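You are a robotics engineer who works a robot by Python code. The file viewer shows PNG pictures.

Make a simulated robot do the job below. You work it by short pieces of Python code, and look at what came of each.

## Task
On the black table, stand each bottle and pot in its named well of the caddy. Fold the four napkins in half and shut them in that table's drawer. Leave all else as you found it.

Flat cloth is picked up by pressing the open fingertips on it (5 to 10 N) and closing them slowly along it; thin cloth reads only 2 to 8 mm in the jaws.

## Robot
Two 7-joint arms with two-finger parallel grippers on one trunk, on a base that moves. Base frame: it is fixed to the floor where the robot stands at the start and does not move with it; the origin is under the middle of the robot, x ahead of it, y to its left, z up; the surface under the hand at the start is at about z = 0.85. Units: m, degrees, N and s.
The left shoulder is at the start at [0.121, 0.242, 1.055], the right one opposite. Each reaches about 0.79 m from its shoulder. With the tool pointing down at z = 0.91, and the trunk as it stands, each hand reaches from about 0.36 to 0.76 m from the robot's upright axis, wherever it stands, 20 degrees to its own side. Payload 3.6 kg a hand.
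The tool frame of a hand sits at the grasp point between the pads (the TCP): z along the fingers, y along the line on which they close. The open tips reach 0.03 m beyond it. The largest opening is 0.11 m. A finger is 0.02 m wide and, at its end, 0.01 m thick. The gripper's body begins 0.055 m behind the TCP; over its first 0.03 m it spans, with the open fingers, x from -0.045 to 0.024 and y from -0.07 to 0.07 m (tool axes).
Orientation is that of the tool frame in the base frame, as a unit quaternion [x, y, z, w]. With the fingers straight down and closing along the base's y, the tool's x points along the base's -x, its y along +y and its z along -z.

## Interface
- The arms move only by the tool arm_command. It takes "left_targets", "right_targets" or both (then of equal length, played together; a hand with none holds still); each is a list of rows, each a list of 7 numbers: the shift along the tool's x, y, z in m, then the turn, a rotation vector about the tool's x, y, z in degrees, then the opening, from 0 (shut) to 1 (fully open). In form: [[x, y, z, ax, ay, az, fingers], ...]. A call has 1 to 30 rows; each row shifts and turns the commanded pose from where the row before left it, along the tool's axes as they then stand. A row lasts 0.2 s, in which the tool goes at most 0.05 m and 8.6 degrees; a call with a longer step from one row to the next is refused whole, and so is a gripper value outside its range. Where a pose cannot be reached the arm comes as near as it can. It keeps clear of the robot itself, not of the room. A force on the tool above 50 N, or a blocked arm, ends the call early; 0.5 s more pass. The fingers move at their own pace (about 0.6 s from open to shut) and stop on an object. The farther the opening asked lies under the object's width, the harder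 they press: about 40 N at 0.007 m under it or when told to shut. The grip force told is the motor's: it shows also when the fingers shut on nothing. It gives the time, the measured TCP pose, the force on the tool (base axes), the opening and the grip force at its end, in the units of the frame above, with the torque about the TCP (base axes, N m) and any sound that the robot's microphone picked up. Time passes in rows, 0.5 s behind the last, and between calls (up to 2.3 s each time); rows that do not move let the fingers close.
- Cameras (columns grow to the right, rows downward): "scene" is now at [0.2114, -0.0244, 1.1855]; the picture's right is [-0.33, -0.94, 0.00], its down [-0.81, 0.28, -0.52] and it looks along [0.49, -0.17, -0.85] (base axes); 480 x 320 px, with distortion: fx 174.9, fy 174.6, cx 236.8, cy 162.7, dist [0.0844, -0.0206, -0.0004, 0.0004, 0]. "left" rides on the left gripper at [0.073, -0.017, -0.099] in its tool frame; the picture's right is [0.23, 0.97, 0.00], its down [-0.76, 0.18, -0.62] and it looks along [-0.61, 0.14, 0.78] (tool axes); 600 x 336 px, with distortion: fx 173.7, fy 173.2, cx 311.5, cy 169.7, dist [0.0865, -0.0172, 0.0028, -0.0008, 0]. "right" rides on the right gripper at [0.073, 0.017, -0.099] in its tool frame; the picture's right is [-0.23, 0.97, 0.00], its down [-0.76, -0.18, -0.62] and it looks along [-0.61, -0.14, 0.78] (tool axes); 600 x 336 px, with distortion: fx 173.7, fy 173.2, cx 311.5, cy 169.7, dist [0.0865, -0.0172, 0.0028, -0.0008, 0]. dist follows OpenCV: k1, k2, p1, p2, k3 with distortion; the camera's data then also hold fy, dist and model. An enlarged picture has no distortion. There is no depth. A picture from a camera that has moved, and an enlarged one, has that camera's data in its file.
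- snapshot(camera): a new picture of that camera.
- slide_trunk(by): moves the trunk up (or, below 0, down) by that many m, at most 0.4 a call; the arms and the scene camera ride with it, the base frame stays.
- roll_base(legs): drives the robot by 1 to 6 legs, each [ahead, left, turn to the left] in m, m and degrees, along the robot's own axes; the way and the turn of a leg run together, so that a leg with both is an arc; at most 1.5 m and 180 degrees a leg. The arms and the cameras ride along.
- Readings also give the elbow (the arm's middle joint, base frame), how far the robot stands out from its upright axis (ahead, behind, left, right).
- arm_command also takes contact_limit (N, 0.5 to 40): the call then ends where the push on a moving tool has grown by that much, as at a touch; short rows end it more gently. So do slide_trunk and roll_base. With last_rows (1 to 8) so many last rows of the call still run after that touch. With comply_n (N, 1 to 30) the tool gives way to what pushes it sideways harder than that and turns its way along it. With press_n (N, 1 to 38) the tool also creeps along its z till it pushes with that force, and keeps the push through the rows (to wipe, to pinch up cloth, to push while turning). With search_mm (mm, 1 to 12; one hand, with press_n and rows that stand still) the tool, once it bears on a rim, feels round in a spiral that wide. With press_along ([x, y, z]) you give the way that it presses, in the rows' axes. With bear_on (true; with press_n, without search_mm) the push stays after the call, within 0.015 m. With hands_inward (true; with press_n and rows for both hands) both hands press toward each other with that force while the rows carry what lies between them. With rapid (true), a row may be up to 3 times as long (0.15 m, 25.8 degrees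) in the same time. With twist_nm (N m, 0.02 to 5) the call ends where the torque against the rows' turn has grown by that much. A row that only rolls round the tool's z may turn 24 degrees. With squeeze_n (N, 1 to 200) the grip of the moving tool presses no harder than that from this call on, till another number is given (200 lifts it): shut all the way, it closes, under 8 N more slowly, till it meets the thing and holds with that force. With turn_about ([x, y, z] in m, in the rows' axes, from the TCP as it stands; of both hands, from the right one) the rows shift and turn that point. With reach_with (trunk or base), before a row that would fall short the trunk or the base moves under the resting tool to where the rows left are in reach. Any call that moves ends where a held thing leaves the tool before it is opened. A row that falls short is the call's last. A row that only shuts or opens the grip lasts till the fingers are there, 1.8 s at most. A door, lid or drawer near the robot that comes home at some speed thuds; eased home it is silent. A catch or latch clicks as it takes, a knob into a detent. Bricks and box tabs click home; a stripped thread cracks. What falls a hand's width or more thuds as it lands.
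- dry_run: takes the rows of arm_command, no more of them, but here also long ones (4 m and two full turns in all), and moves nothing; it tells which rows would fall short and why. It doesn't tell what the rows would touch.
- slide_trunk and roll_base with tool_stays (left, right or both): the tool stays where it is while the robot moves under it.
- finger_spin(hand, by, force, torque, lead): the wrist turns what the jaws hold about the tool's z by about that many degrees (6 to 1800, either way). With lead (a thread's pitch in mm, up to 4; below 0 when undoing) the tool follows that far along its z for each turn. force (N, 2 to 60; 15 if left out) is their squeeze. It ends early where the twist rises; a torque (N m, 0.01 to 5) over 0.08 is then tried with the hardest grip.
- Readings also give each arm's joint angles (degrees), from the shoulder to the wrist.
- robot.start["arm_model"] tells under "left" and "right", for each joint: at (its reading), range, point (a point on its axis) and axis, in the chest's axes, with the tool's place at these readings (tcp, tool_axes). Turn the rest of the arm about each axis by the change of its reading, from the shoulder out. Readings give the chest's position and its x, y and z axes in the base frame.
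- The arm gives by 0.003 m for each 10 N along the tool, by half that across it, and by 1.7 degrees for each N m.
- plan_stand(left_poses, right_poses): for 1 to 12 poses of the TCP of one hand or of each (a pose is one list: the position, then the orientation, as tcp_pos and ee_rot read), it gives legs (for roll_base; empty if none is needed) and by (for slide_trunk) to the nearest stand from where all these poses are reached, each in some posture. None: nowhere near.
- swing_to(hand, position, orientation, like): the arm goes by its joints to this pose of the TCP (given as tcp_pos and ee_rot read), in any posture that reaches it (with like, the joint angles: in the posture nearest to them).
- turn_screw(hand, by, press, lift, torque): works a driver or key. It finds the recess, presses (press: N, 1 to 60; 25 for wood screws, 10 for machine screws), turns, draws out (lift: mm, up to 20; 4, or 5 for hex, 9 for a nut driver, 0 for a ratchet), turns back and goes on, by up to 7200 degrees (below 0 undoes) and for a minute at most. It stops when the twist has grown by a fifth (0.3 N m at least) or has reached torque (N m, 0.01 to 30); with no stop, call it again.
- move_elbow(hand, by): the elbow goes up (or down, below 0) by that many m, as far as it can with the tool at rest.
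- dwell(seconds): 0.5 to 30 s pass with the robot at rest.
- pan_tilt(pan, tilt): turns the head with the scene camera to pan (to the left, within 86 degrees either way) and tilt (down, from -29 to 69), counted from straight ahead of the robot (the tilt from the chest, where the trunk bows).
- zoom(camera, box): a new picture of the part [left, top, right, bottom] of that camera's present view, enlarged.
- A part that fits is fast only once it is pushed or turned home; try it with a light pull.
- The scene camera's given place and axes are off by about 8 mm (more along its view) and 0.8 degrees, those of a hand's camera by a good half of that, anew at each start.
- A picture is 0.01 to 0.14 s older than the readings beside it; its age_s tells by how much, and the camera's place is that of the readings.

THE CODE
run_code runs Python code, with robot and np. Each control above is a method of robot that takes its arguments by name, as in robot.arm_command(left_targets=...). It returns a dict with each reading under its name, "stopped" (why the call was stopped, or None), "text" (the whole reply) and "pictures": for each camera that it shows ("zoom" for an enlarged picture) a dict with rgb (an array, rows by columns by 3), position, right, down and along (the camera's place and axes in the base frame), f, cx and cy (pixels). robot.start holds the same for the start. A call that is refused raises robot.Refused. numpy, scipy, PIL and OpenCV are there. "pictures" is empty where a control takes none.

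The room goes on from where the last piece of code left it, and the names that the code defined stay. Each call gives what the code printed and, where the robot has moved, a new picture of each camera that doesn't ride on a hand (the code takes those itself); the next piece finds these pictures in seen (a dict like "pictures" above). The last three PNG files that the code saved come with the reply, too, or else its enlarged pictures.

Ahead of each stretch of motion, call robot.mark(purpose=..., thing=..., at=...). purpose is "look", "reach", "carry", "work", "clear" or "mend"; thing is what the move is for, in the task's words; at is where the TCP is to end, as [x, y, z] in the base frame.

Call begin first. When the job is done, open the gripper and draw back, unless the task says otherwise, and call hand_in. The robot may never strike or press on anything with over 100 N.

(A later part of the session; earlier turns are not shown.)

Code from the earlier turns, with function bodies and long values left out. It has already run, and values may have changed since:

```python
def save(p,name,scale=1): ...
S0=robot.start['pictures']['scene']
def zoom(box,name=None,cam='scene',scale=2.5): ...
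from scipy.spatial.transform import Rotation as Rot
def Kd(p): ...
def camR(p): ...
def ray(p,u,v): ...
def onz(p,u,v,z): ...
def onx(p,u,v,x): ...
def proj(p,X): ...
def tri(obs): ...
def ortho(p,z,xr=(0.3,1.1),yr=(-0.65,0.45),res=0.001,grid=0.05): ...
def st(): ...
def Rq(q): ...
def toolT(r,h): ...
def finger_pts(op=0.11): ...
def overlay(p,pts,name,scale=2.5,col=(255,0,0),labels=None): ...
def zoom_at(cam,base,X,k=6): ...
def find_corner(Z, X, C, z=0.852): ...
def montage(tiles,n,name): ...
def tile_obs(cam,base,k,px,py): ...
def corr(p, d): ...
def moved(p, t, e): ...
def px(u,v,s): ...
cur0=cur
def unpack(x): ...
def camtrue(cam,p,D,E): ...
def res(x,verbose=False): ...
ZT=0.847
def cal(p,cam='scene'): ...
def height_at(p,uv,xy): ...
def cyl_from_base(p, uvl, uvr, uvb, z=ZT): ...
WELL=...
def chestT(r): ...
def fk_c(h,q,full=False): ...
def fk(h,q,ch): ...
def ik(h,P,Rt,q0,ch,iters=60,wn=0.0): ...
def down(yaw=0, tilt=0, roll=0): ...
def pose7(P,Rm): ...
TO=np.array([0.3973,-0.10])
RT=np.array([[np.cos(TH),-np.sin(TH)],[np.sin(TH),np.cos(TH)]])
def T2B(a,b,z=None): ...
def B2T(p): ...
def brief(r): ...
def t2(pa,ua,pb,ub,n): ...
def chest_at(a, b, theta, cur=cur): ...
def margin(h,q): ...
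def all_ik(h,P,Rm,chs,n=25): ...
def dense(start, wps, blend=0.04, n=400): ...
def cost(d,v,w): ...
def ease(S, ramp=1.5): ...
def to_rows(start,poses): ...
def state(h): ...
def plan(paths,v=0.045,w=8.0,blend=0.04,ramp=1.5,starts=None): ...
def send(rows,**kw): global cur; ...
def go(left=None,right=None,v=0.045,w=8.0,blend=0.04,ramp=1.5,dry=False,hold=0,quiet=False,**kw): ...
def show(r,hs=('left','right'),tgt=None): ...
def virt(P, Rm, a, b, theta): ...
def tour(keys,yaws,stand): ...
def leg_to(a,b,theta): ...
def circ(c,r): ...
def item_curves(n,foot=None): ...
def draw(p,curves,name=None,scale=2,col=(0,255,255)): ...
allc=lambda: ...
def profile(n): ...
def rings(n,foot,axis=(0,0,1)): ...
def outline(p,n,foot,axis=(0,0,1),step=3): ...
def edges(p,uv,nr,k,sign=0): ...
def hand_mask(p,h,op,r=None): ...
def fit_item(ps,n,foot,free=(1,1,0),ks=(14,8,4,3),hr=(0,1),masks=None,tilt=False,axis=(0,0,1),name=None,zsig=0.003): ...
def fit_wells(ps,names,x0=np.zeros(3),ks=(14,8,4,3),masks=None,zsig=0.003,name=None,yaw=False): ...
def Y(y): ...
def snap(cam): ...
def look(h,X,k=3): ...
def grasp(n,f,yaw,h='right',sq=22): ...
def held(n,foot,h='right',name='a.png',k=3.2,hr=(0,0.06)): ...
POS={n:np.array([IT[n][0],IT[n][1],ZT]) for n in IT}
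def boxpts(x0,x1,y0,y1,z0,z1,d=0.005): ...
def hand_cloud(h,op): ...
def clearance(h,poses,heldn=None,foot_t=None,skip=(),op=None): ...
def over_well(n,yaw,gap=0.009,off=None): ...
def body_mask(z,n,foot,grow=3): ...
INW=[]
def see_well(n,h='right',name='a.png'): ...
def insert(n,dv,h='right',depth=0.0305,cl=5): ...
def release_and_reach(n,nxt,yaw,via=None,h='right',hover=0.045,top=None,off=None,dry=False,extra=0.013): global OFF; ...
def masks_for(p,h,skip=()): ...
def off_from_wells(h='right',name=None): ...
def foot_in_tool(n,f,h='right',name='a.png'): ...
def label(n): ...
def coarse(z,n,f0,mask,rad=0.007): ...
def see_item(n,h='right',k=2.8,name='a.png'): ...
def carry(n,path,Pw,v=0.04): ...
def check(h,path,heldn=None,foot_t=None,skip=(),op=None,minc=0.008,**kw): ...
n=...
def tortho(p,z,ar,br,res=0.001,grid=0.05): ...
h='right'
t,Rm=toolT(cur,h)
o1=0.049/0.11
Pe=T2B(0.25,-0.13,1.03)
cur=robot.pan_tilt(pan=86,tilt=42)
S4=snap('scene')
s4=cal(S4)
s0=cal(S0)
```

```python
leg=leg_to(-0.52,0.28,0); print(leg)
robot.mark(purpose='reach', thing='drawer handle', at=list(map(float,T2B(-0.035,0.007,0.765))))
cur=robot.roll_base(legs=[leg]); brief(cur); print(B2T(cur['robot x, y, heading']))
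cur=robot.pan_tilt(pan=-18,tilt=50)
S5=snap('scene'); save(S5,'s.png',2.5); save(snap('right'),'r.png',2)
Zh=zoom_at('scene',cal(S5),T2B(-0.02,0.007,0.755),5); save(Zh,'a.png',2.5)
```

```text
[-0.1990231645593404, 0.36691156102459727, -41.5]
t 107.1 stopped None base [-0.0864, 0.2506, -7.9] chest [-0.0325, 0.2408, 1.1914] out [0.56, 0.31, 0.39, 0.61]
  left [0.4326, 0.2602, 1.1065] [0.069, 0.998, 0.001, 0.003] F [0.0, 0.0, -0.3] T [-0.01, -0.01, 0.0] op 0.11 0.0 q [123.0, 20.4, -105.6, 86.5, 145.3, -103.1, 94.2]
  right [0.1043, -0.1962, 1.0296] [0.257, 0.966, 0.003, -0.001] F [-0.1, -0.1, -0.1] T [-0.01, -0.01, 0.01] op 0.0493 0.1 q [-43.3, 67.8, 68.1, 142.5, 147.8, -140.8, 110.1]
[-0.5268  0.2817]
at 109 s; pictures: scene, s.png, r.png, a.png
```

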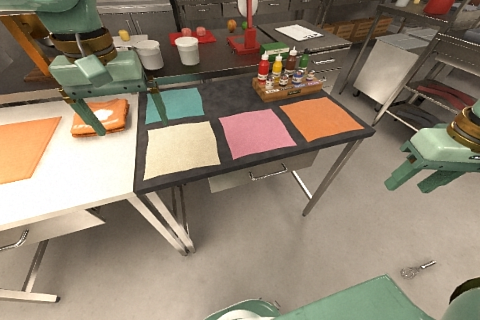

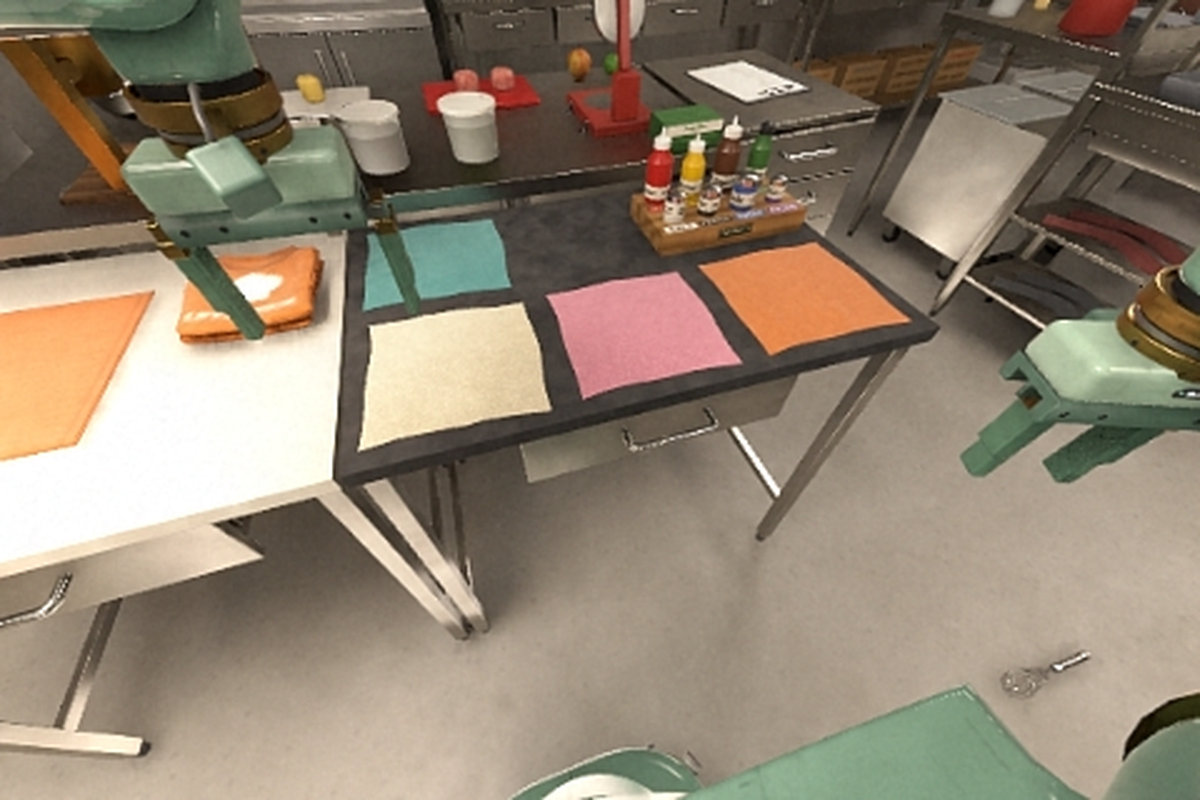

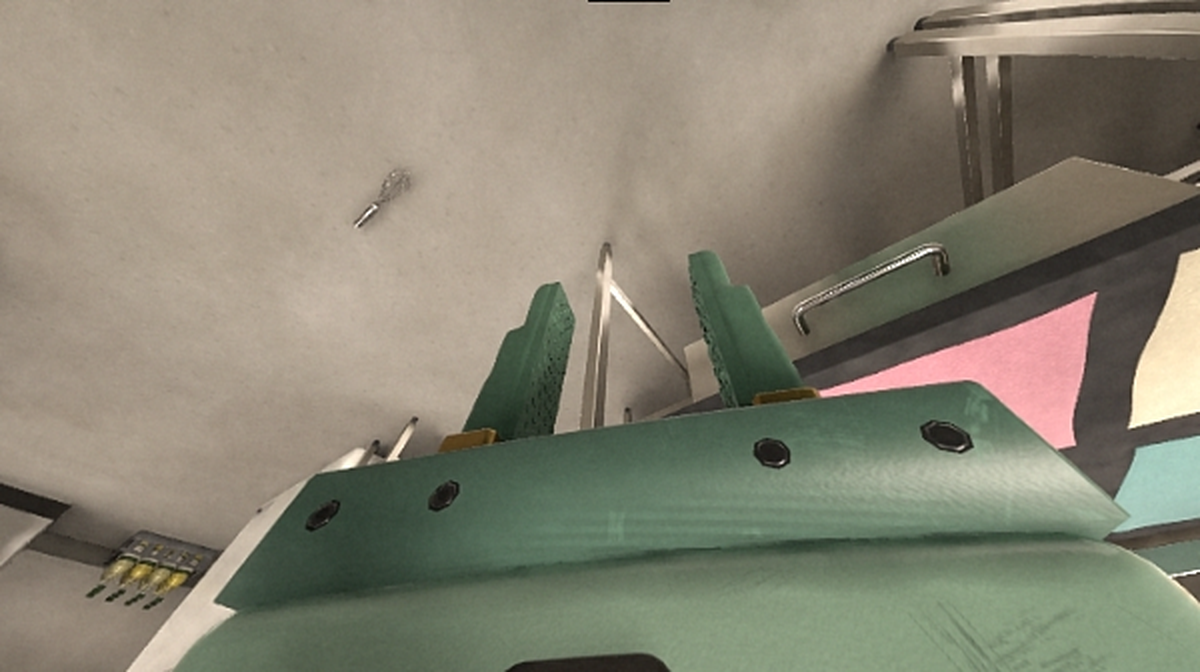

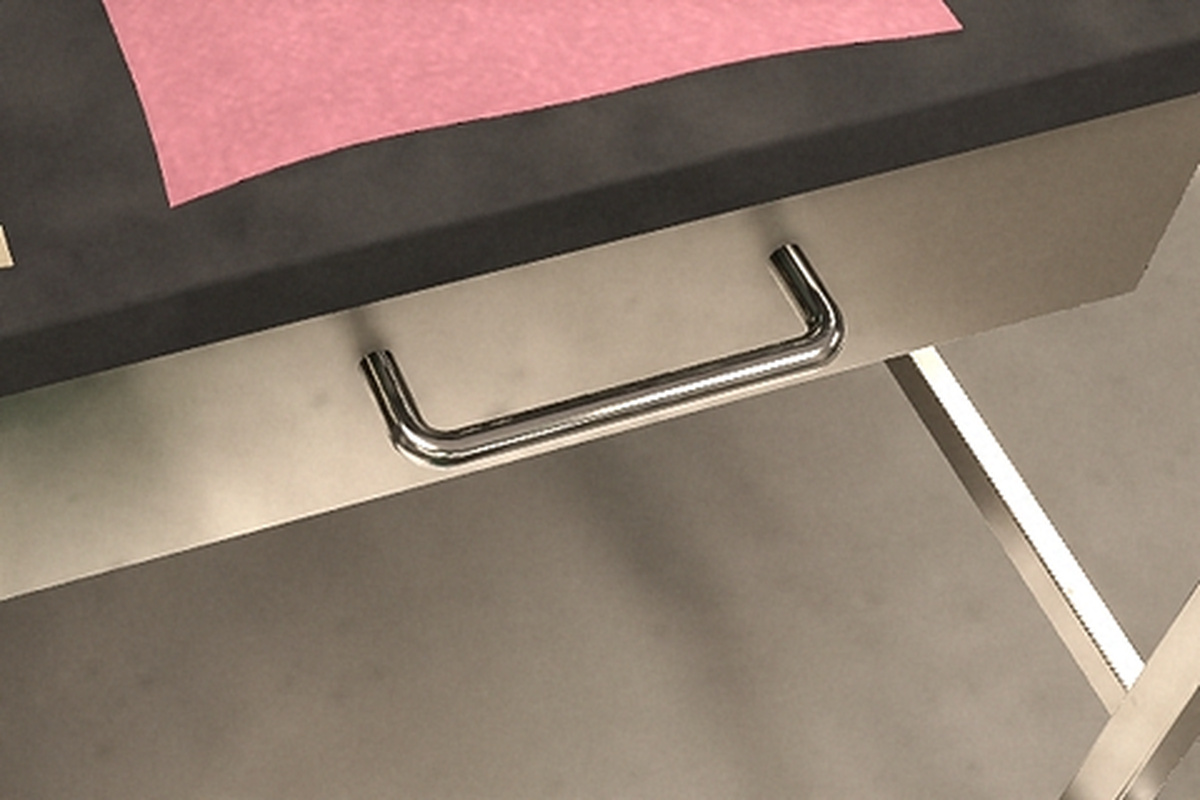

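```python
s5=cal(S5); zh=cal(Zh)
print('whisk',[np.round(B2T(onz(s5,*px(*uv,2.5),0.015)),3) for uv in [(1003,685),(1088,655)]])
Rb=cal(snap('right'),'right'); Zr=zoom_at('right',Rb,T2B(-0.02,0.007,0.755),4); save(Zr,'a.png',2)
def tt(obs,n):
    X,e=tri(obs); print(n,'table',np.round(B2T(X),4),'z',round(X[2],4),np.round(e,4)); return X
tt([(zh,*px(375,358,2.5)),(Rb,*px(943,272,2)),(s0,*px(521,447,2.5))],'left root')
tt([(zh,*px(783,251,2.5)),(Rb,*px(804,331,2)),(s0,*px(657,422,2.5))],'right root')
tt([(s5,*px(528,483,2.5)),(Rb,*px(1075,157,2)),(s0,*px(389,503,2.5))],'front bottom left')
tt([(zh,*px(1136,291,2.5)),(s0,*px(779,430,2.5)),(Rb,*px(685,346,2))],'front bottom right')
print('base outline',[[np.round(B2T(onz(s5,*px(*uv,2.5),z))-B2T(cur['robot x, y, heading']),3) for z in (0.1,0.25)] for uv in [(515,795),(580,765),(640,748),(700,785)]])
save(zoom([180,270,320,320]),'b.png',2)
```

```text
whisk [array([-0.465, -0.757]), array([-0.471, -1.009])]
left root table [0.0091 0.0786] z 0.773 [0.0007 0.0011 0.0005]
right root table [ 0.0111 -0.0627] z 0.7702 [0.0012 0.0028 0.0018]
front bottom left table [0.011  0.2388] z 0.6921 [0.0011 0.0018 0.0028]
front bottom right table [ 0.0071 -0.2172] z 0.6986 [0.0007 0.0058 0.005 ]
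base outline [[array([0.201, 0.122]), array([0.196, 0.103])], [array([ 0.203, -0.016]), array([ 0.198, -0.018])], [array([ 0.191, -0.146]), array([ 0.187, -0.133])], [array([ 0.102, -0.242]), array([ 0.109, -0.217])]]
at 109 s; pictures: a.png, b.png
```

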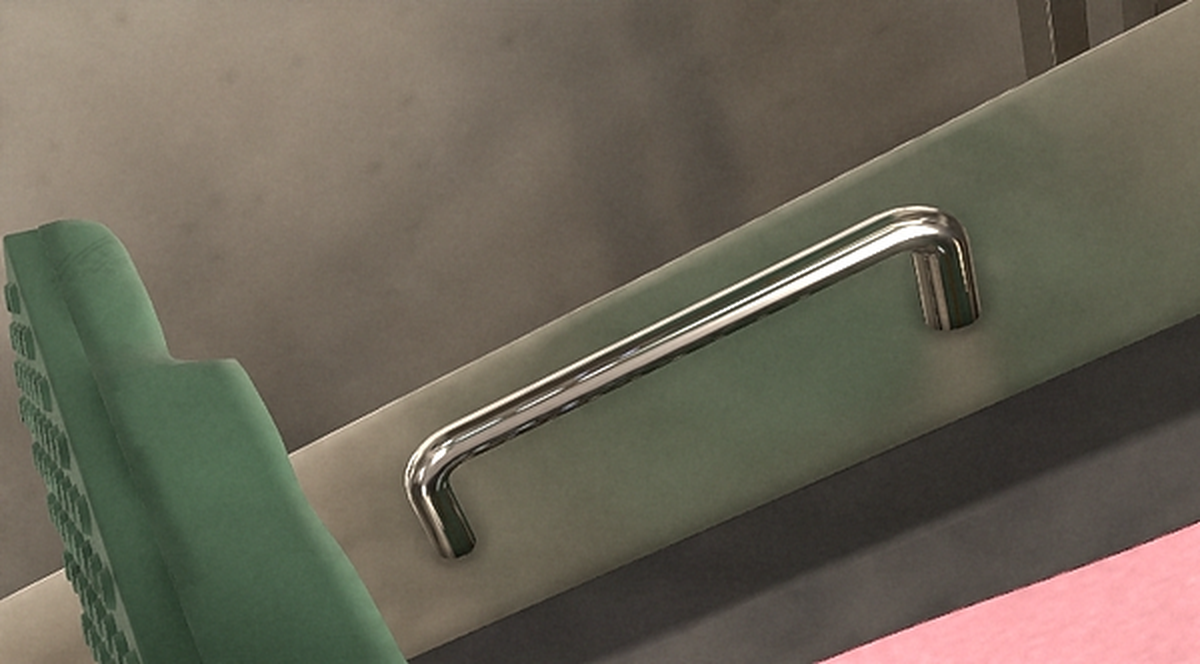

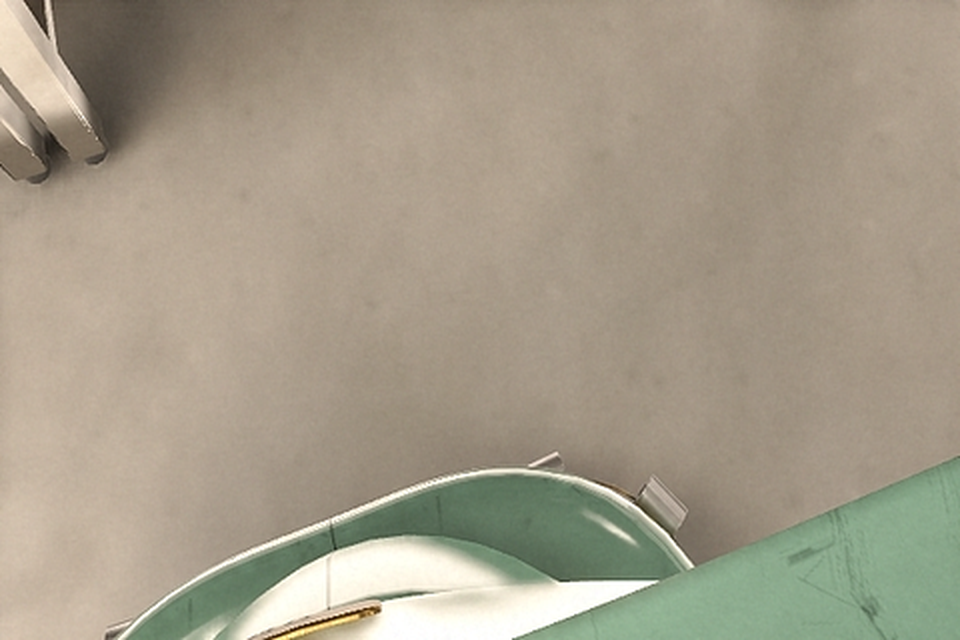

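```python
print([B2T(onz(zh,*px(*uv,2.5),0.771)) for uv in [(480,441),(640,397),(790,357)]],[B2T(onz(Zr,*px(*uv,2),0.771)) if False else B2T(onz(cal(Zr,'right'),*px(*uv,2),0.771)) for uv in [(500,418),(680,335),(860,247)]])
def YR(yaw,roll=0,tilt=0): return down(-7.8+yaw,tilt,roll)
HB=T2B(-0.034,0.008,0.771)
for roll in (-45,-55,-65):
    Rh=YR(90,roll); Pg=HB-0.011*Rh[:,2]
    ps=[(Pg-0.07*Rh[:,2],Rh,0.4),(Pg,Rh,0.4),(Pg+np.r_[RT@[-0.15,0],0],Rh,0),(Pg+np.r_[RT@[-0.30,0],0],Rh,0),(Pg+np.r_[RT@[-0.34,0],0],Rh,0)]
    print(roll,robot.dry_run(right_targets=to_rows(state('right'),ps))['text'])
    c=hand_cloud('right',0.04)@Rh.T+Pg; ab=(c[:,:2]-TO)@RT; print(' hand: max a below table top',ab[(c[:,2]<0.85)&(c[:,2]>0.81),0].max(),'max a',ab[:,0].max())
```

```text
[array([-0.0278,  0.0582]), array([-0.0274,  0.0054]), array([-0.0275, -0.0455])] [array([-0.0292, -0.0354]), array([-0.0277,  0.0149]), array([-0.0279,  0.0615])]
-45 right hand would fall short: row 1 (row 1: joint 4 at its end (1 is at the shoulder); short by 0.293 m and 111.0 degrees; another posture of the arm reaches the last pose; with reach_with the robot looks for a place from which the rows are in reach)
 hand: max a below table top -0.023000561181542593 max a 0.0006482322781408399
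-55 right hand would fall short: row 1, 2, 3, 4, 5 (row 1: joint 4 at its end (1 is at the shoulder); short by 0.297 m and 116.0 degrees; another posture of the arm reaches the last pose; with reach_with the robot looks for a place from which the rows are in reach)
 hand: max a below table top -0.030098356752381733 max a -0.001228818067977779
-65 right hand would fall short: row 1, 2, 3, 4, 5 (row 1: joint 4 at its end (1 is at the shoulder); short by 0.305 m and 120.0 degrees; another posture of the arm reaches the last pose; with reach_with the robot looks for a place from which the rows are in reach)
 hand: max a below table top -0.03379017149605269 max a -0.004101604194082656
at 109 s; pictures: scene
```

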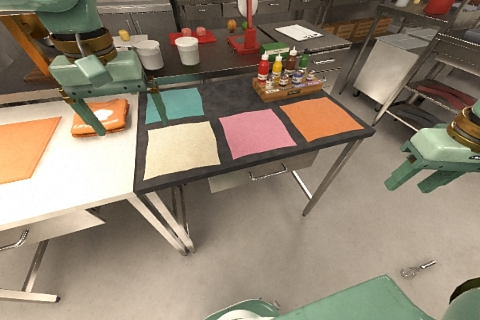

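```python
HB=T2B(-0.0277,0.008,0.771)
ch=chestT(cur)
def lst(h,P,Rm,chs,n=40,top=6):
    sols=all_ik(h,P,Rm,chs,n); sols.sort(key=lambda q:-margin(h,q))
    for q in sols[:top]:
        e=fk(h,q,chs)[2][3]; print('   ',np.round(q),round(margin(h,q)),'elbow',np.round(B2T(e),2),round(e[2],2))
    return sols
Rh=YR(90,-50); Pg=HB-0.011*Rh[:,2]
print('grasp'); s1=lst('right',Pg,Rh,ch,top=10)
print('pull end'); s2_=lst('right',Pg+np.r_[RT@[-0.31,0],0],Rh,ch,top=10)
chl=chest_at(-0.49,0.305,0,cur0)
print('pinch right'); lst('right',T2B(0.153,0.22,0.878),YR(90),chl,top=10)
print('pinch left'); lst('left',T2B(0.153,0.39,0.878),YR(-90),chl,top=10)
print('lay right'); lst('right',T2B(-0.16,0.22,0.735),YR(90),chl,top=10)
print('lay left'); x=lst('left',T2B(-0.16,0.39,0.735),YR(-90),chl,top=10)
```

```text
grasp
    [ 40.  55. -75. 109.   9. -61.  12.] 35 elbow [-0.34 -0.2 ] 1.02
    [ 53.  56. -92. 109.   8. -62.  23.] 35 elbow [-0.31 -0.2 ] 1.05
    [ 13.  43. -38. 109.  12. -58. -17.] 35 elbow [-0.41 -0.16] 0.95
    [  9.  39. -31. 109.  13. -58. -25.] 35 elbow [-0.42 -0.15] 0.94
    [   4.  -18.   21.  109.   26.  -63. -105.] 5 elbow [-0.45  0.12] 0.89
    [ 11.  41. -34. 109. 161.  58. 127.] 3 elbow [-0.42 -0.15] 0.94
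    [ 10.  40. -33. 109. 161.  58. 126.] 3 elbow [-0.42 -0.15] 0.94
    [ 10.  40. -33. 109. 162.  58. 126.] 2 elbow [-0.42 -0.15] 0.94
pull end
    [  23.   66. -116.  133.  -26. -103.   58.] 11 elbow [-0.43 -0.24] 1.04
    [  15.   67. -106.  133.  -29.  -98.   54.] 11 elbow [-0.45 -0.24] 1.04
    [-25.  66. -61. 133. -40. -79.  38.] 11 elbow [-0.53 -0.24] 1.05
    [-62.  17.  -2. 133. -33. -20. -34.] 4 elbow [-0.72 -0.05] 1.06
    [  47.   57. -144.  133.  -10. -121.   77.] 3 elbow [-0.36 -0.21] 1.03
pinch right
    [ 104.   13.  -82.   62.  124. -117.   -2.] 36 elbow [-0.06  0.02] 1.05
    [  95.   10.  -65.   62.  117. -132.    5.] 32 elbow [-0.06  0.03] 1.01
    [ 103.   12.  -80.   62. -137.  118.   99.] 27 elbow [-0.06  0.02] 1.04
    [ 127.    6. -130.   62.  -76.   83.  108.] 17 elbow [-0.07  0.05] 1.15
    [  87.    5.  -48.   62.  112. -149.   12.] 15 elbow [-0.07  0.06] 0.97
    [ 128.    5. -133.   62.  155.  -82.  -26.] 9 elbow [-0.07  0.06] 1.15
pinch left
    [  96.   11.  -68.   62.  118. -129.    4.] 34 elbow [-0.06  0.58] 1.01
    [ 100.   12.  -74.   62. -146.  124.   95.] 18 elbow [-0.06  0.58] 1.03
    [  97.   11.  -68.   62. -155.  129.   91.] 9 elbow [-0.06  0.58] 1.01
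lay right
    [ 111.   19. -125.  133.   90.  -75.   49.] 11 elbow [-0.07 -0.02] 1.06
    [  51.   26.  -68.  133.  113. -155.   63.] 9 elbow [-0.19 -0.05] 0.82
    [  75.   30.  -90.  133. -162.  120.  151.] 2 elbow [-0.13 -0.07] 0.91
lay left
    [  89.   28. -104.  134.   96. -103.   50.] 10 elbow [-0.09  0.67] 0.96
    [  67.   29.  -83.  134.  102. -130.   55.] 10 elbow [-0.15  0.67] 0.88
    [ 119.   13. -132.  134.   87.  -62.   49.] 10 elbow [-0.06  0.59] 1.11
    [ 102.   24. -116.  134.   92.  -87.   49.] 10 elbow [-0.07  0.65] 1.02
    [  49.   25.  -66.  134.  115. -158.   65.] 6 elbow [-0.2   0.65] 0.81
at 109 s; pictures: none, as the robot has not moved
```

```python
Ppre=Pg-0.06*Rh[:,2]
qpre,e,er=ik('right',Ppre,Rh,[45,55,-80,109,9,-61,15],ch); print(qpre,e,er)
q0=np.array(cur['right_joint angles'])
for s in np.linspace(0,1,11):
    p,Rm,pts,_=fk('right',q0+(qpre-q0)*s,ch); c=hand_cloud('right',0.05)@Rm.T+p; ab=(c[:,:2]-TO)@RT
    print(round(s,1),np.round(B2T(p),3),round(p[2],3),'z axis',np.round(Rm[:,2],2),'elbow',np.round(B2T(pts[3]),2),round(pts[3][2],2),'max a',round(ab[:,0].max(),3),'min z',round(c[:,2].min(),3))
for via,yaw,roll in [((-0.16,-0.10,0.98),30,-5),((-0.14,-0.06,0.93),50,-15),((-0.2,-0.1,0.9),40,-10),((-0.12,-0.02,0.95),60,-20)]:
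    ps=[(T2B(*via),YR(yaw,roll),0.4),(Ppre,Rh,0.4),(Pg,Rh,0.4),(Pg+np.r_[RT@[-0.15,0],0],Rh,0),(Pg+np.r_[RT@[-0.30,0],0],Rh,0),(Pg+np.r_[RT@[-0.34,0],0],Rh,0)]
    print(via,robot.dry_run(right_targets=to_rows(state('right'),ps))['text'])
```

```text
[ 41.3645  62.5443 -79.4235 122.9505  10.7027 -70.0024  18.7052] 0.000145750251687416 0.00971539508575625
0.0 [-0.278 -0.135] 1.03 z axis [ 0.    0.01 -1.  ] elbow [-0.52 -0.26] 1.12 max a -0.214 min z 1.0
0.1 [-0.255 -0.133] 1.0 z axis [ 0.04  0.   -1.  ] elbow [-0.51 -0.26] 1.1 max a -0.195 min z 0.969
0.2 [-0.23  -0.129] 0.969 z axis [ 0.08 -0.02 -1.  ] elbow [-0.5  -0.26] 1.09 max a -0.176 min z 0.938
0.3 [-0.205 -0.121] 0.939 z axis [ 0.13 -0.05 -0.99] elbow [-0.48 -0.25] 1.07 max a -0.16 min z 0.907
0.4 [-0.181 -0.111] 0.911 z axis [ 0.19 -0.1  -0.98] elbow [-0.46 -0.25] 1.06 max a -0.147 min z 0.877
0.5 [-0.157 -0.098] 0.886 z axis [ 0.27 -0.15 -0.95] elbow [-0.45 -0.24] 1.05 max a -0.122 min z 0.85
0.6 [-0.134 -0.082] 0.866 z axis [ 0.36 -0.19 -0.91] elbow [-0.43 -0.24] 1.05 max a -0.097 min z 0.826
0.7 [-0.113 -0.063] 0.849 z axis [ 0.46 -0.22 -0.86] elbow [-0.41 -0.24] 1.04 max a -0.075 min z 0.806
0.8 [-0.096 -0.041] 0.837 z axis [ 0.57 -0.22 -0.79] elbow [-0.39 -0.23] 1.04 max a -0.052 min z 0.791
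0.9 [-0.085 -0.017] 0.826 z axis [ 0.67 -0.18 -0.72] elbow [-0.37 -0.23] 1.04 max a -0.039 min z 0.779
1.0 [-0.082  0.008] 0.817 z axis [ 0.76 -0.1  -0.64] elbow [-0.36 -0.23] 1.05 max a -0.037 min z 0.771
(-0.16, -0.1, 0.98) every row is in reach
(-0.14, -0.06, 0.93) every row is in reach
(-0.2, -0.1, 0.9) every row is in reach
(-0.12, -0.02, 0.95) every row is in reach
at 109 s; pictures: scene
```

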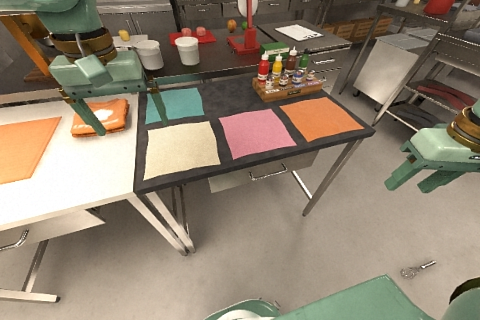

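```python
Rh=YR(90,-55); Pg=HB-0.013*Rh[:,2]; Ppre=Pg-0.05*Rh[:,2]
qpre,e,er=ik('right',Ppre,Rh,qpre,ch); print(qpre)
robot.mark(purpose='reach', thing='drawer handle', at=list(map(float,Pg)))
cur=robot.swing_to(hand='right',position=list(map(float,Ppre)),orientation=list(map(float,Rot.from_matrix(Rh).as_quat())),like=list(map(float,qpre)))
show(cur,['right'],{'right':(Ppre,Rh)})
def line(P,Q,n=40): return np.linspace(P,Q,n)
hcur=[line(T2B(-0.0277,-0.055,0.771),T2B(-0.0277,0.07,0.771)),line(T2B(-0.0277,0.0786,0.771),T2B(0.01,0.0786,0.771),12),line(T2B(-0.0277,-0.0627,0.771),T2B(0.01,-0.0627,0.771),12)]
z,b=look('right',HB,1.8); draw(z,hcur,'a.png'); save(b,'b.png',2)
zs=cal(zoom_at('scene',cal(snap('scene')),HB,5)); t,Rm=toolT(cur,'right'); draw(zs,hcur+[finger_pts(0.049)@Rm.T+t],'c.png',2.5)
```

```text
[ 38.2136  61.0896 -79.5619 120.0415   0.2413 -68.6044  23.5272]
t 113.4 stopped None chest [-0.0323, 0.2412, 1.1913]
  right [ 0.3199 -0.0809  0.8069] tab [-0.0793  0.0084] err mm [ 0.1  0.4 -0.2] deg [-0.02 -0.02  0.11] F [0.2, 0.0, -0.3] T [-0.02, -0.02, 0.02] op 0.0493 0.1 q [ 40.  61. -82. 120.   0. -69.  25.]
at 113 s; pictures: scene, a.png, b.png, c.png
```

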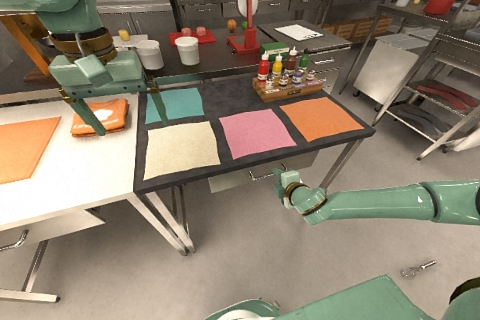

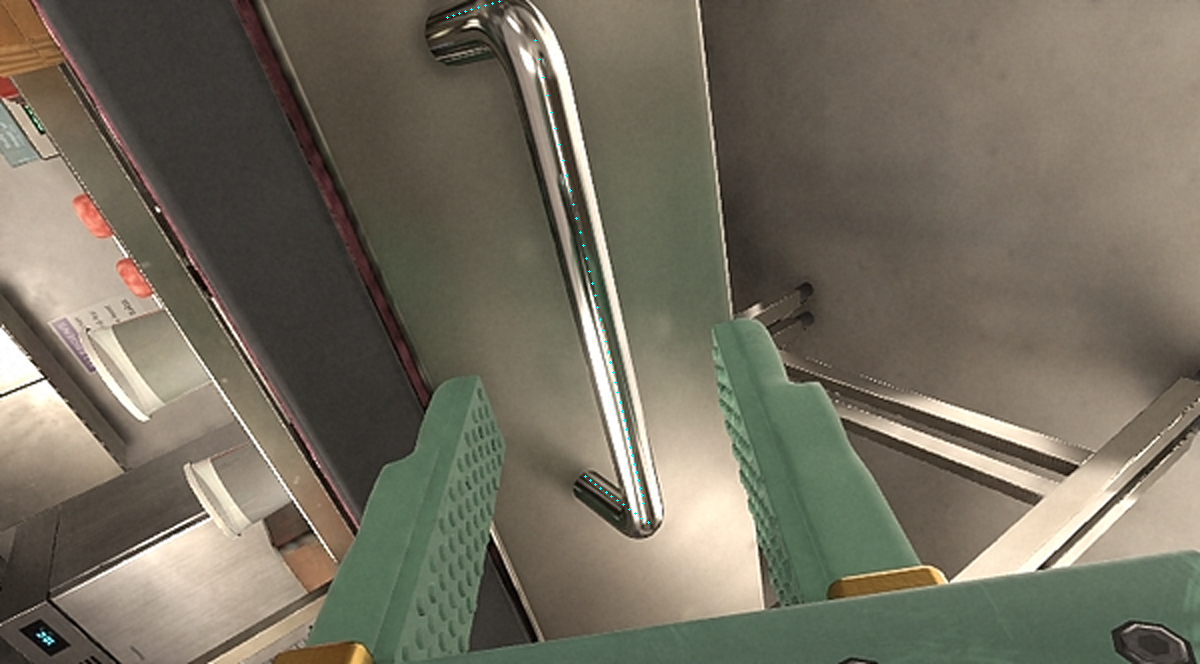

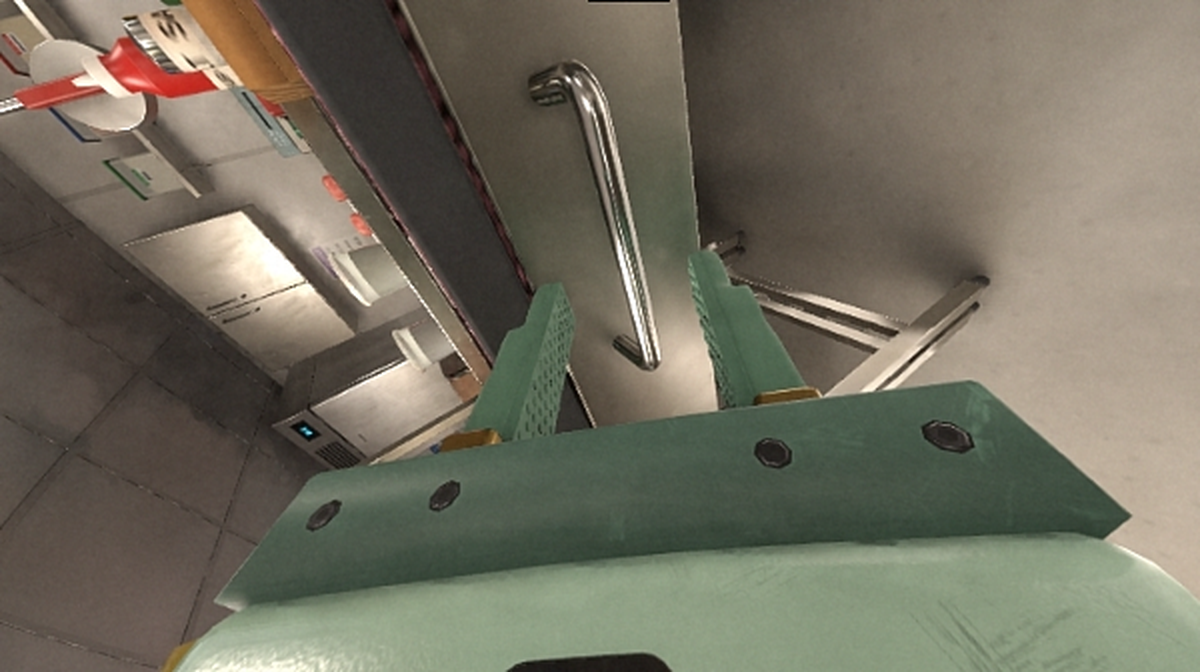

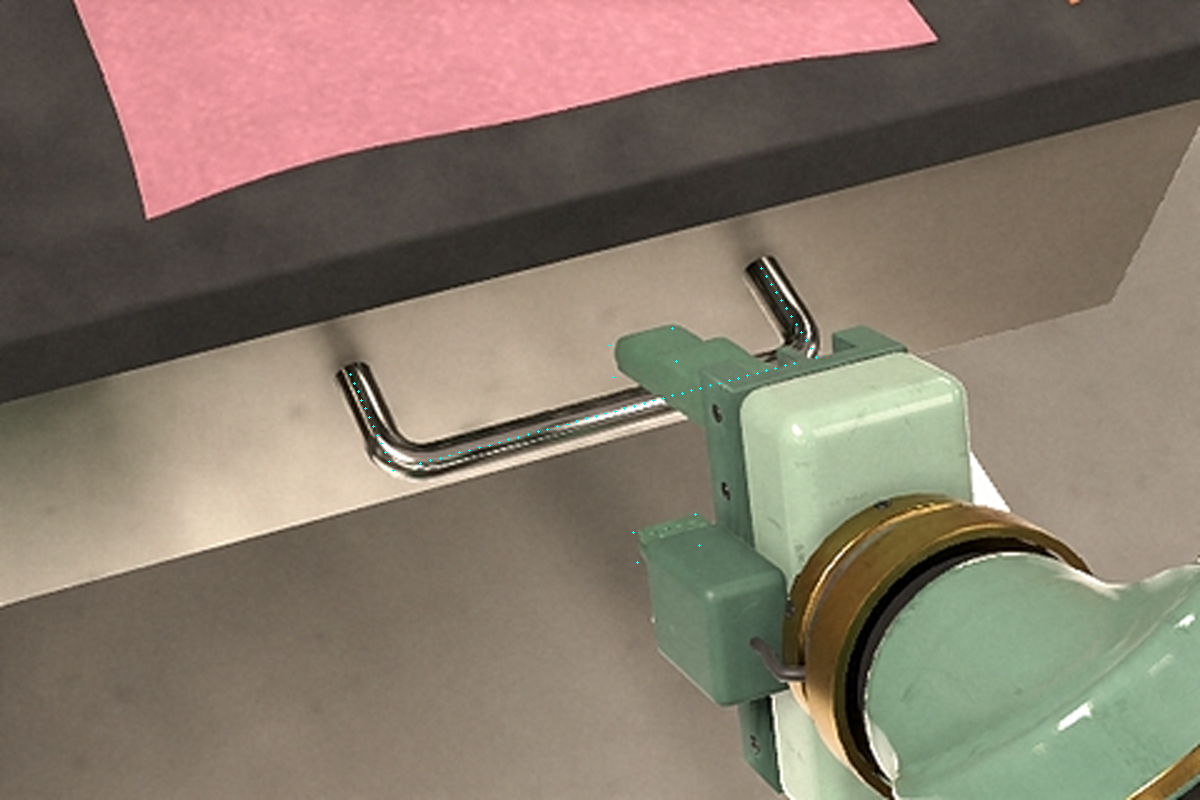

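```python
starts,out=plan({'right':[(Pg-0.028*Rh[:,2],Rh,0.27),(Pg,Rh,0.26)]},v=0.025)
rows=to_rows(starts['right'],out['right'])+[[0,0,0,0,0,0,0.0]]
r=send({'right':rows},squeeze_n=45); show(r,['right'],{'right':out['right'][-1]})
UA=np.r_[RT@[1,0],0]; UB=np.r_[RT@[0,1],0]
if 0.006<r['right_opening']<0.016:
    t,Rm=toolT(cur,'right'); T_handle=t.copy()
    robot.mark(purpose='work', thing='drawer', at=list(map(float,t-0.30*UA)))
    r=go(right=[(t-0.17*UA,None,0.0)],v=0.02,ramp=2.5,comply_n=8)
    save(zoom([170,130,370,263]),'a.png',2.5); save(snap('right'),'b.png',2)
```

```text
t 115.0 stopped None chest [-0.0323, 0.2416, 1.1914]
  right [ 0.3603 -0.0869  0.7791] tab [-0.0384  0.008 ] err mm [-0.1 -0.   0.6] deg [-0.16  0.07  0.22] F [-0.7, 0.6, -0.2] T [-0.12, -0.02, 0.12] op 0.0118 40.1 q [ 42.  56. -81. 109.  -1. -62.  22.]
  >> right joints allow a turn about the tool's z of: [260.0, -240.0]
t 117.8 stopped None chest [-0.0322, 0.2411, 1.1914]
  right [ 0.1931 -0.0649  0.7804] tab [-0.2071  0.0071] err mm [ 1.2 -1.1  1.3] deg [-0.02 -0.29 -0.18] F [2.7, -5.6, 3.3] T [-0.12, -0.2, 0.04] op 0.0118 40.0 q [ 19.  66. -83. 128. -20. -79.  38.]
  >> right joints allow a turn about the tool's z of: [270.0, -240.0]
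at 118 s; pictures: scene, a.png, b.png
```

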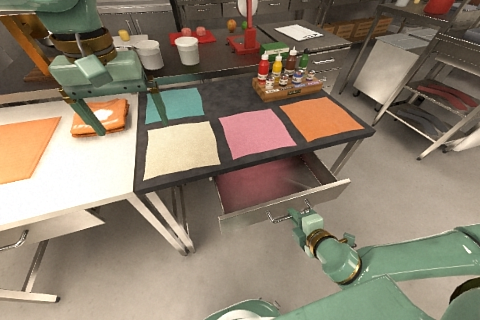

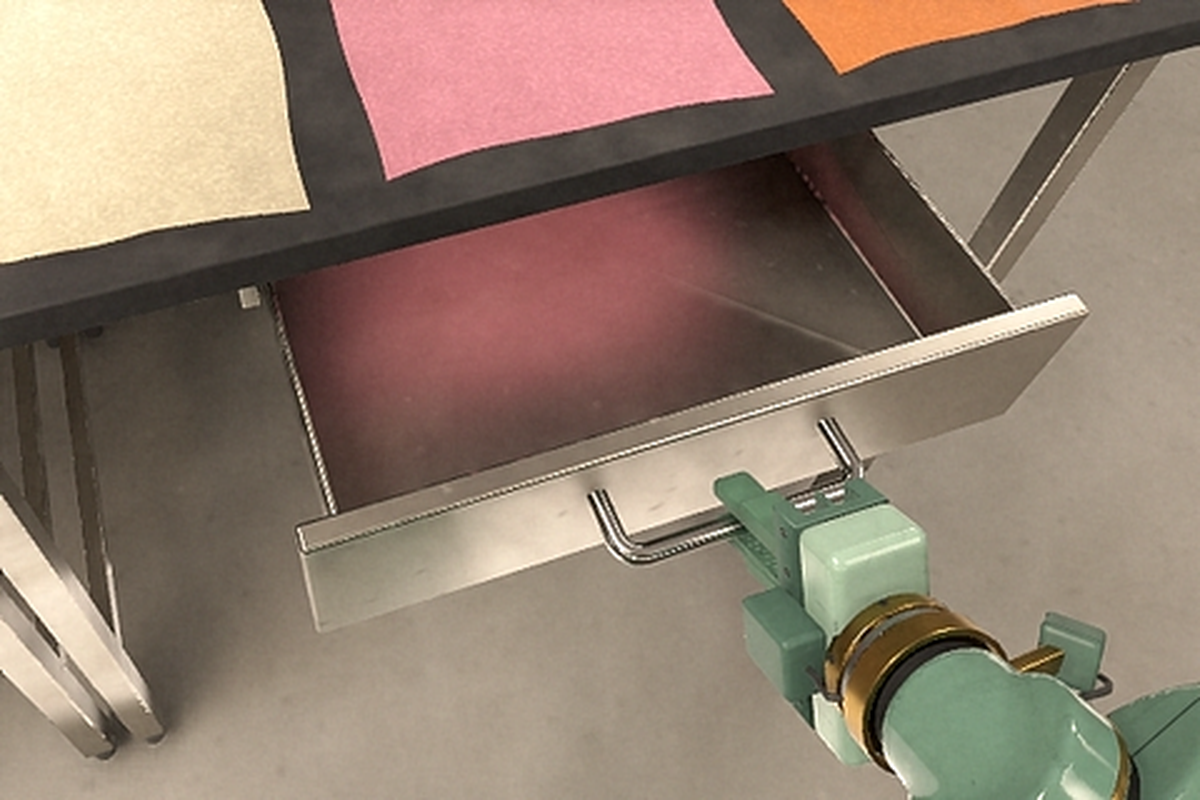

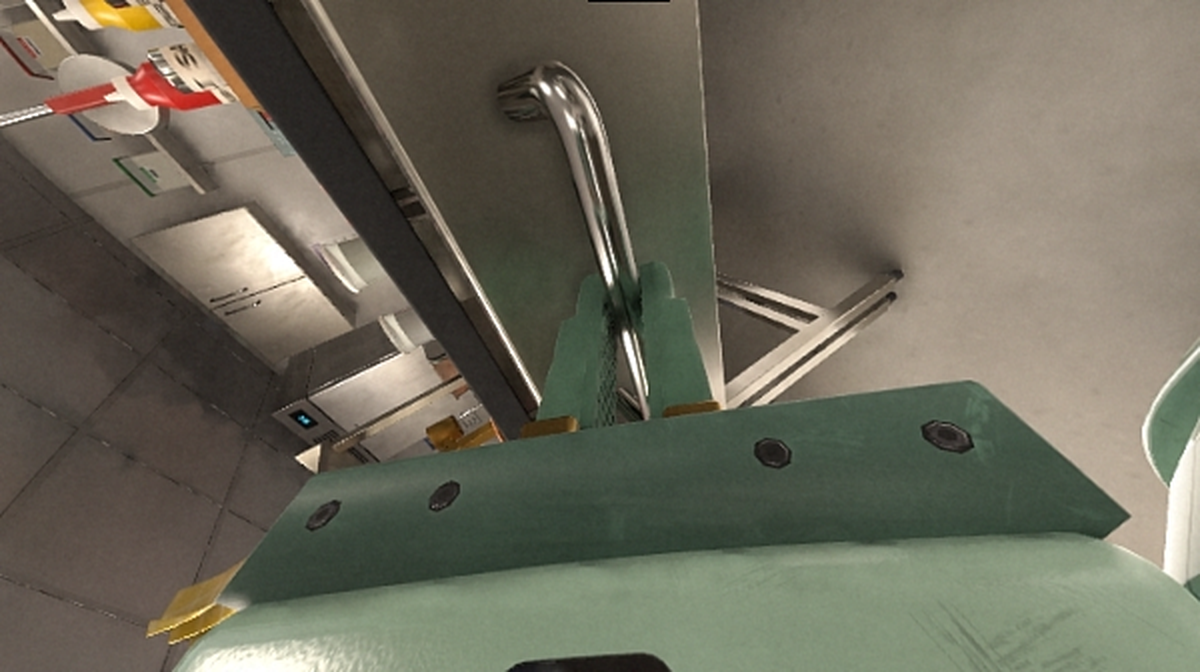

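```python
Zd=cal(zoom([170,130,370,263]))
def ona(p,uv,a):
    r=ray(p,*uv); c=p['position']; s=(a-(c-np.r_[TO,0])@UA)/(r@UA); X=c+s*r; return np.r_[B2T(X),X[2]]
def onb(p,uv,b):
    r=ray(p,*uv); c=p['position']; s=(b-(c-np.r_[TO,0])@UB)/(r@UB); X=c+s*r; return np.r_[B2T(X),X[2]]
for uv in [(303,552),(1088,313),(320,631),(1004,413)]: print('front',ona(Zd,px(*uv,2.5),-0.159))
print('front top inner',B2T(onz(Zd,*px(298,525,2.5),0.812)),B2T(onz(Zd,*px(1075,293,2.5),0.812)))
for z in (0.77,0.78,0.79,0.80,0.81):
    print(z,'left wall',B2T(onz(Zd,*px(268,288,2.5),z)),B2T(onz(Zd,*px(333,514,2.5),z)),'right wall',B2T(onz(Zd,*px(873,130,2.5),z)),B2T(onz(Zd,*px(1013,308,2.5),z)))
for b in (-0.19,-0.2,-0.205,-0.21): print('floor edge',onb(Zd,px(790,155,2.5),b),onb(Zd,px(922,336,2.5),b))
print('table underside',ona(Zd,px(500,218,2.5),0.0),ona(Zd,px(500,178,2.5),0.0))
```

```text
front [-0.159   0.2367  0.813 ]
front [-0.159  -0.2156  0.8142]
front [-0.159   0.2365  0.698 ]
front [-0.159  -0.2177  0.698 ]
front top inner [-0.1447  0.2358] [-0.1445 -0.2199]
0.77 left wall [0.0289 0.2166] [-0.126   0.2157] right wall [ 0.0326 -0.2179] [-0.1239 -0.2149]
0.78 left wall [0.0217 0.2171] [-0.1303  0.2162] right wall [ 0.0253 -0.2094] [-0.1284 -0.2065]
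0.79 left wall [0.0145 0.2177] [-0.1347  0.2168] right wall [ 0.018 -0.201] [-0.1328 -0.1981]
0.8 left wall [0.0073 0.2182] [-0.1391  0.2173] right wall [ 0.0107 -0.1925] [-0.1372 -0.1898]
0.81 left wall [0.0001 0.2187] [-0.1435  0.2178] right wall [ 0.0034 -0.1841] [-0.1416 -0.1814]
floor edge [ 0.069 -0.19   0.715] [-0.1001 -0.19    0.7147]
floor edge [ 0.079  -0.2     0.7011] [-0.094  -0.2     0.7008]
floor edge [ 0.084  -0.205   0.6942] [-0.0909 -0.205   0.6939]
floor edge [ 0.089  -0.21    0.6873] [-0.0878 -0.21    0.6869]
table underside [0.     0.0766 0.821 ] [-0.      0.0789  0.8581]
at 118 s; pictures: 261_zoom.png
```

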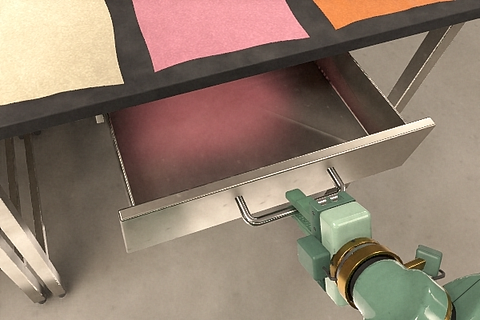

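```python
t,Rm=toolT(cur,'right')
r=go(right=[(t-0.133*UA+0.0005*UB,None,0.0)],v=0.02,ramp=1.5,comply_n=8,contact_limit=18)
t,_=toolT(cur,'right'); XO=float((T_handle-t)@UA); print('open by',XO)
save(snap('right'),'b.png',2); save(snap('scene'),'s.png',2.5)
```

```text
t 123.5 stopped None chest [-0.0324, 0.241, 1.1912]
  right [ 0.0612 -0.0475  0.7813] tab [-0.3401  0.0064] err mm [-0.2 -1.1  0.9] deg [ 0.04  0.03 -0.07] F [2.2, -6.9, 2.1] T [-0.21, -0.09, -0.27] op 0.0118 40.3 q [ -1.  67. -89. 131. -38. -93.  52.]
  >> right joints allow a turn about the tool's z of: [130.0, -250.0]
open by 0.30167987263892043
at 124 s; pictures: scene, b.png, s.png
```

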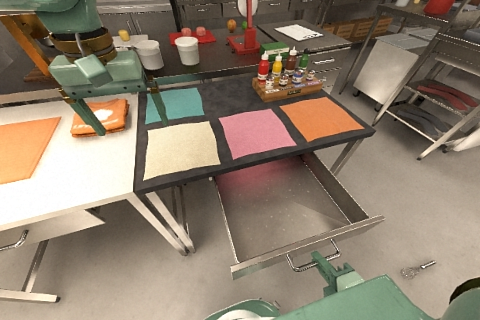

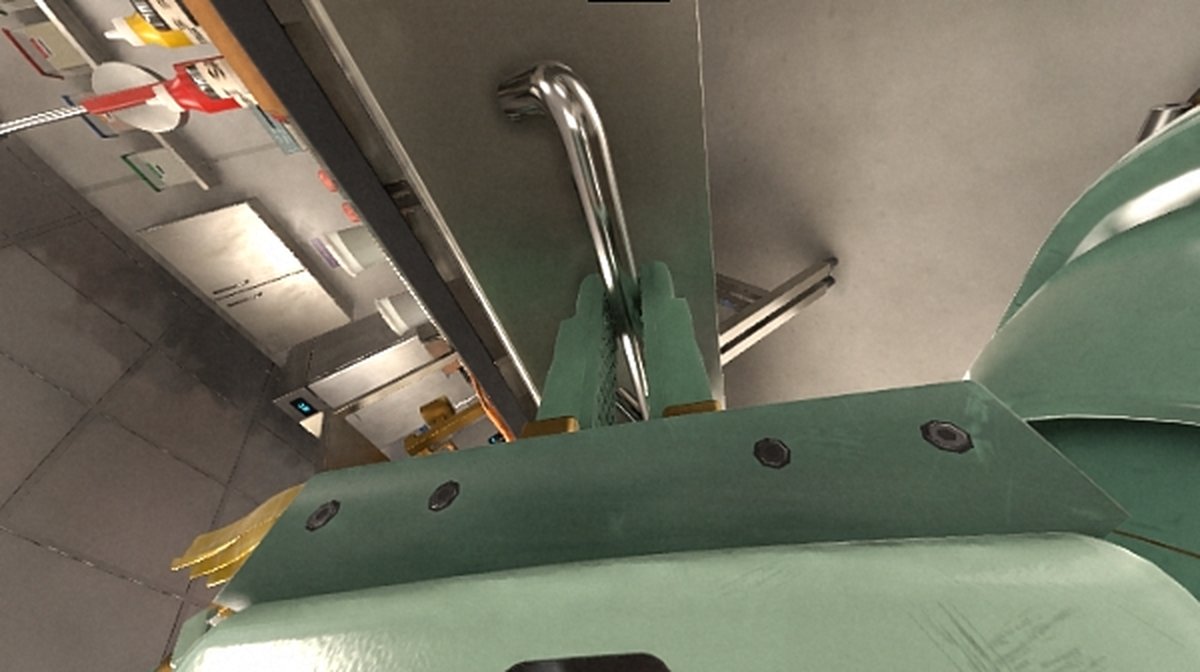

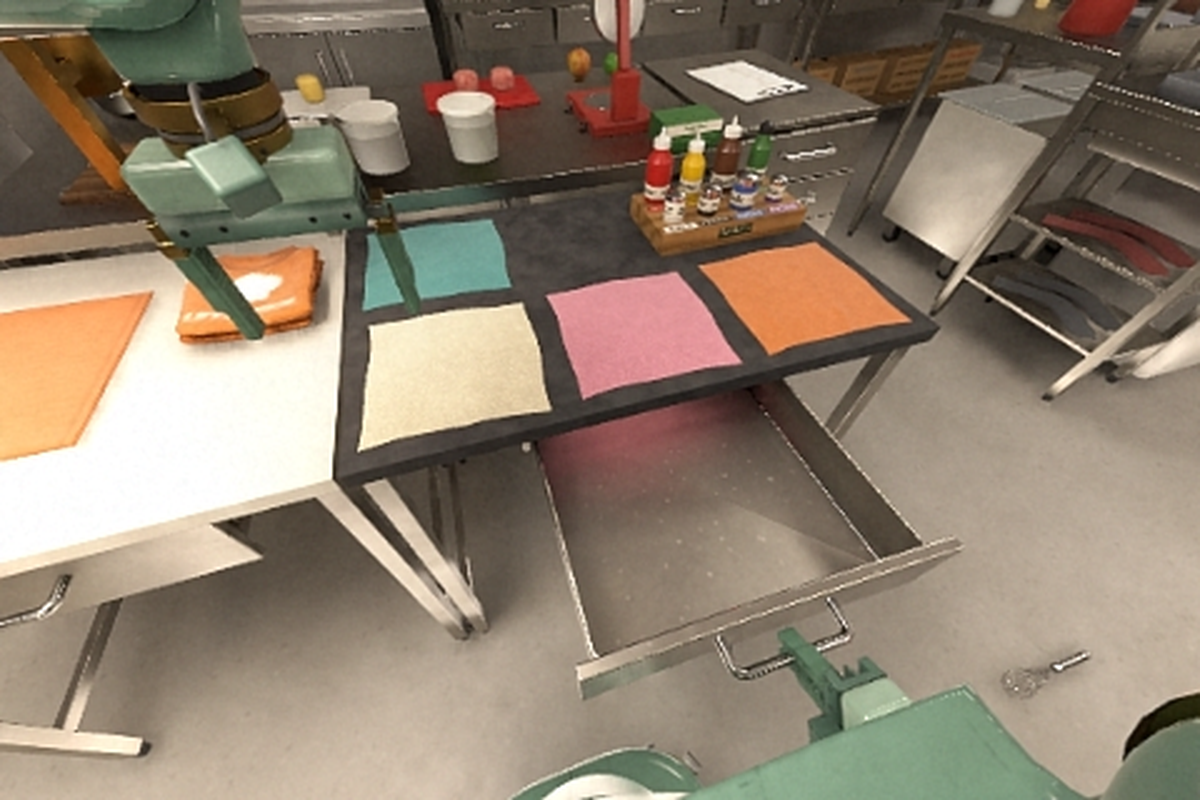

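```python
Rb=cal(snap('right'),'right'); ax_=np.array(cur['robot x, y, heading'][:2])
for uv in [(970,378),(1000,330),(1060,275),(1140,228),(1199,203),(1030,420),(1110,418),(1199,422),(1120,537),(1199,565),(1060,220),(1199,108)]:
    r_=ray(Rb,*px(*uv,2)); c=Rb['position']; s=(ax_-c[:2])@r_[:2]/(r_[:2]@r_[:2]); X=c+s*r_
    print(uv,'closest',np.round(RT.T@(X[:2]-ax_),3),'r',round(np.linalg.norm(X[:2]-ax_),3),'z',round(X[2],3))
save(zoom([440,60,600,336],None,'right'),'a.png',2)
```

```text
(970, 378) closest [ 0.159 -0.028] r 0.161 z 0.453
(1000, 330) closest [ 0.168 -0.035] r 0.171 z 0.376
(1060, 275) closest [ 0.166 -0.034] r 0.169 z 0.243
(1140, 228) closest [ 0.146 -0.019] r 0.147 z 0.066
(1199, 203) closest [ 0.12  -0.006] r 0.12 z -0.062
(1030, 420) closest [ 0.113 -0.004] r 0.113 z 0.45
(1110, 418) closest [0.078 0.005] r 0.078 z 0.399
(1199, 422) closest [0.039 0.007] r 0.04 z 0.363
(1120, 537) closest [0.045 0.007] r 0.046 z 0.515
(1199, 565) closest [0.015 0.004] r 0.015 z 0.508
(1060, 220) closest [ 0.197 -0.067] r 0.208 z 0.178
(1199, 108) closest [ 0.187 -0.054] r 0.194 z -0.327
at 124 s; pictures: a.png
```

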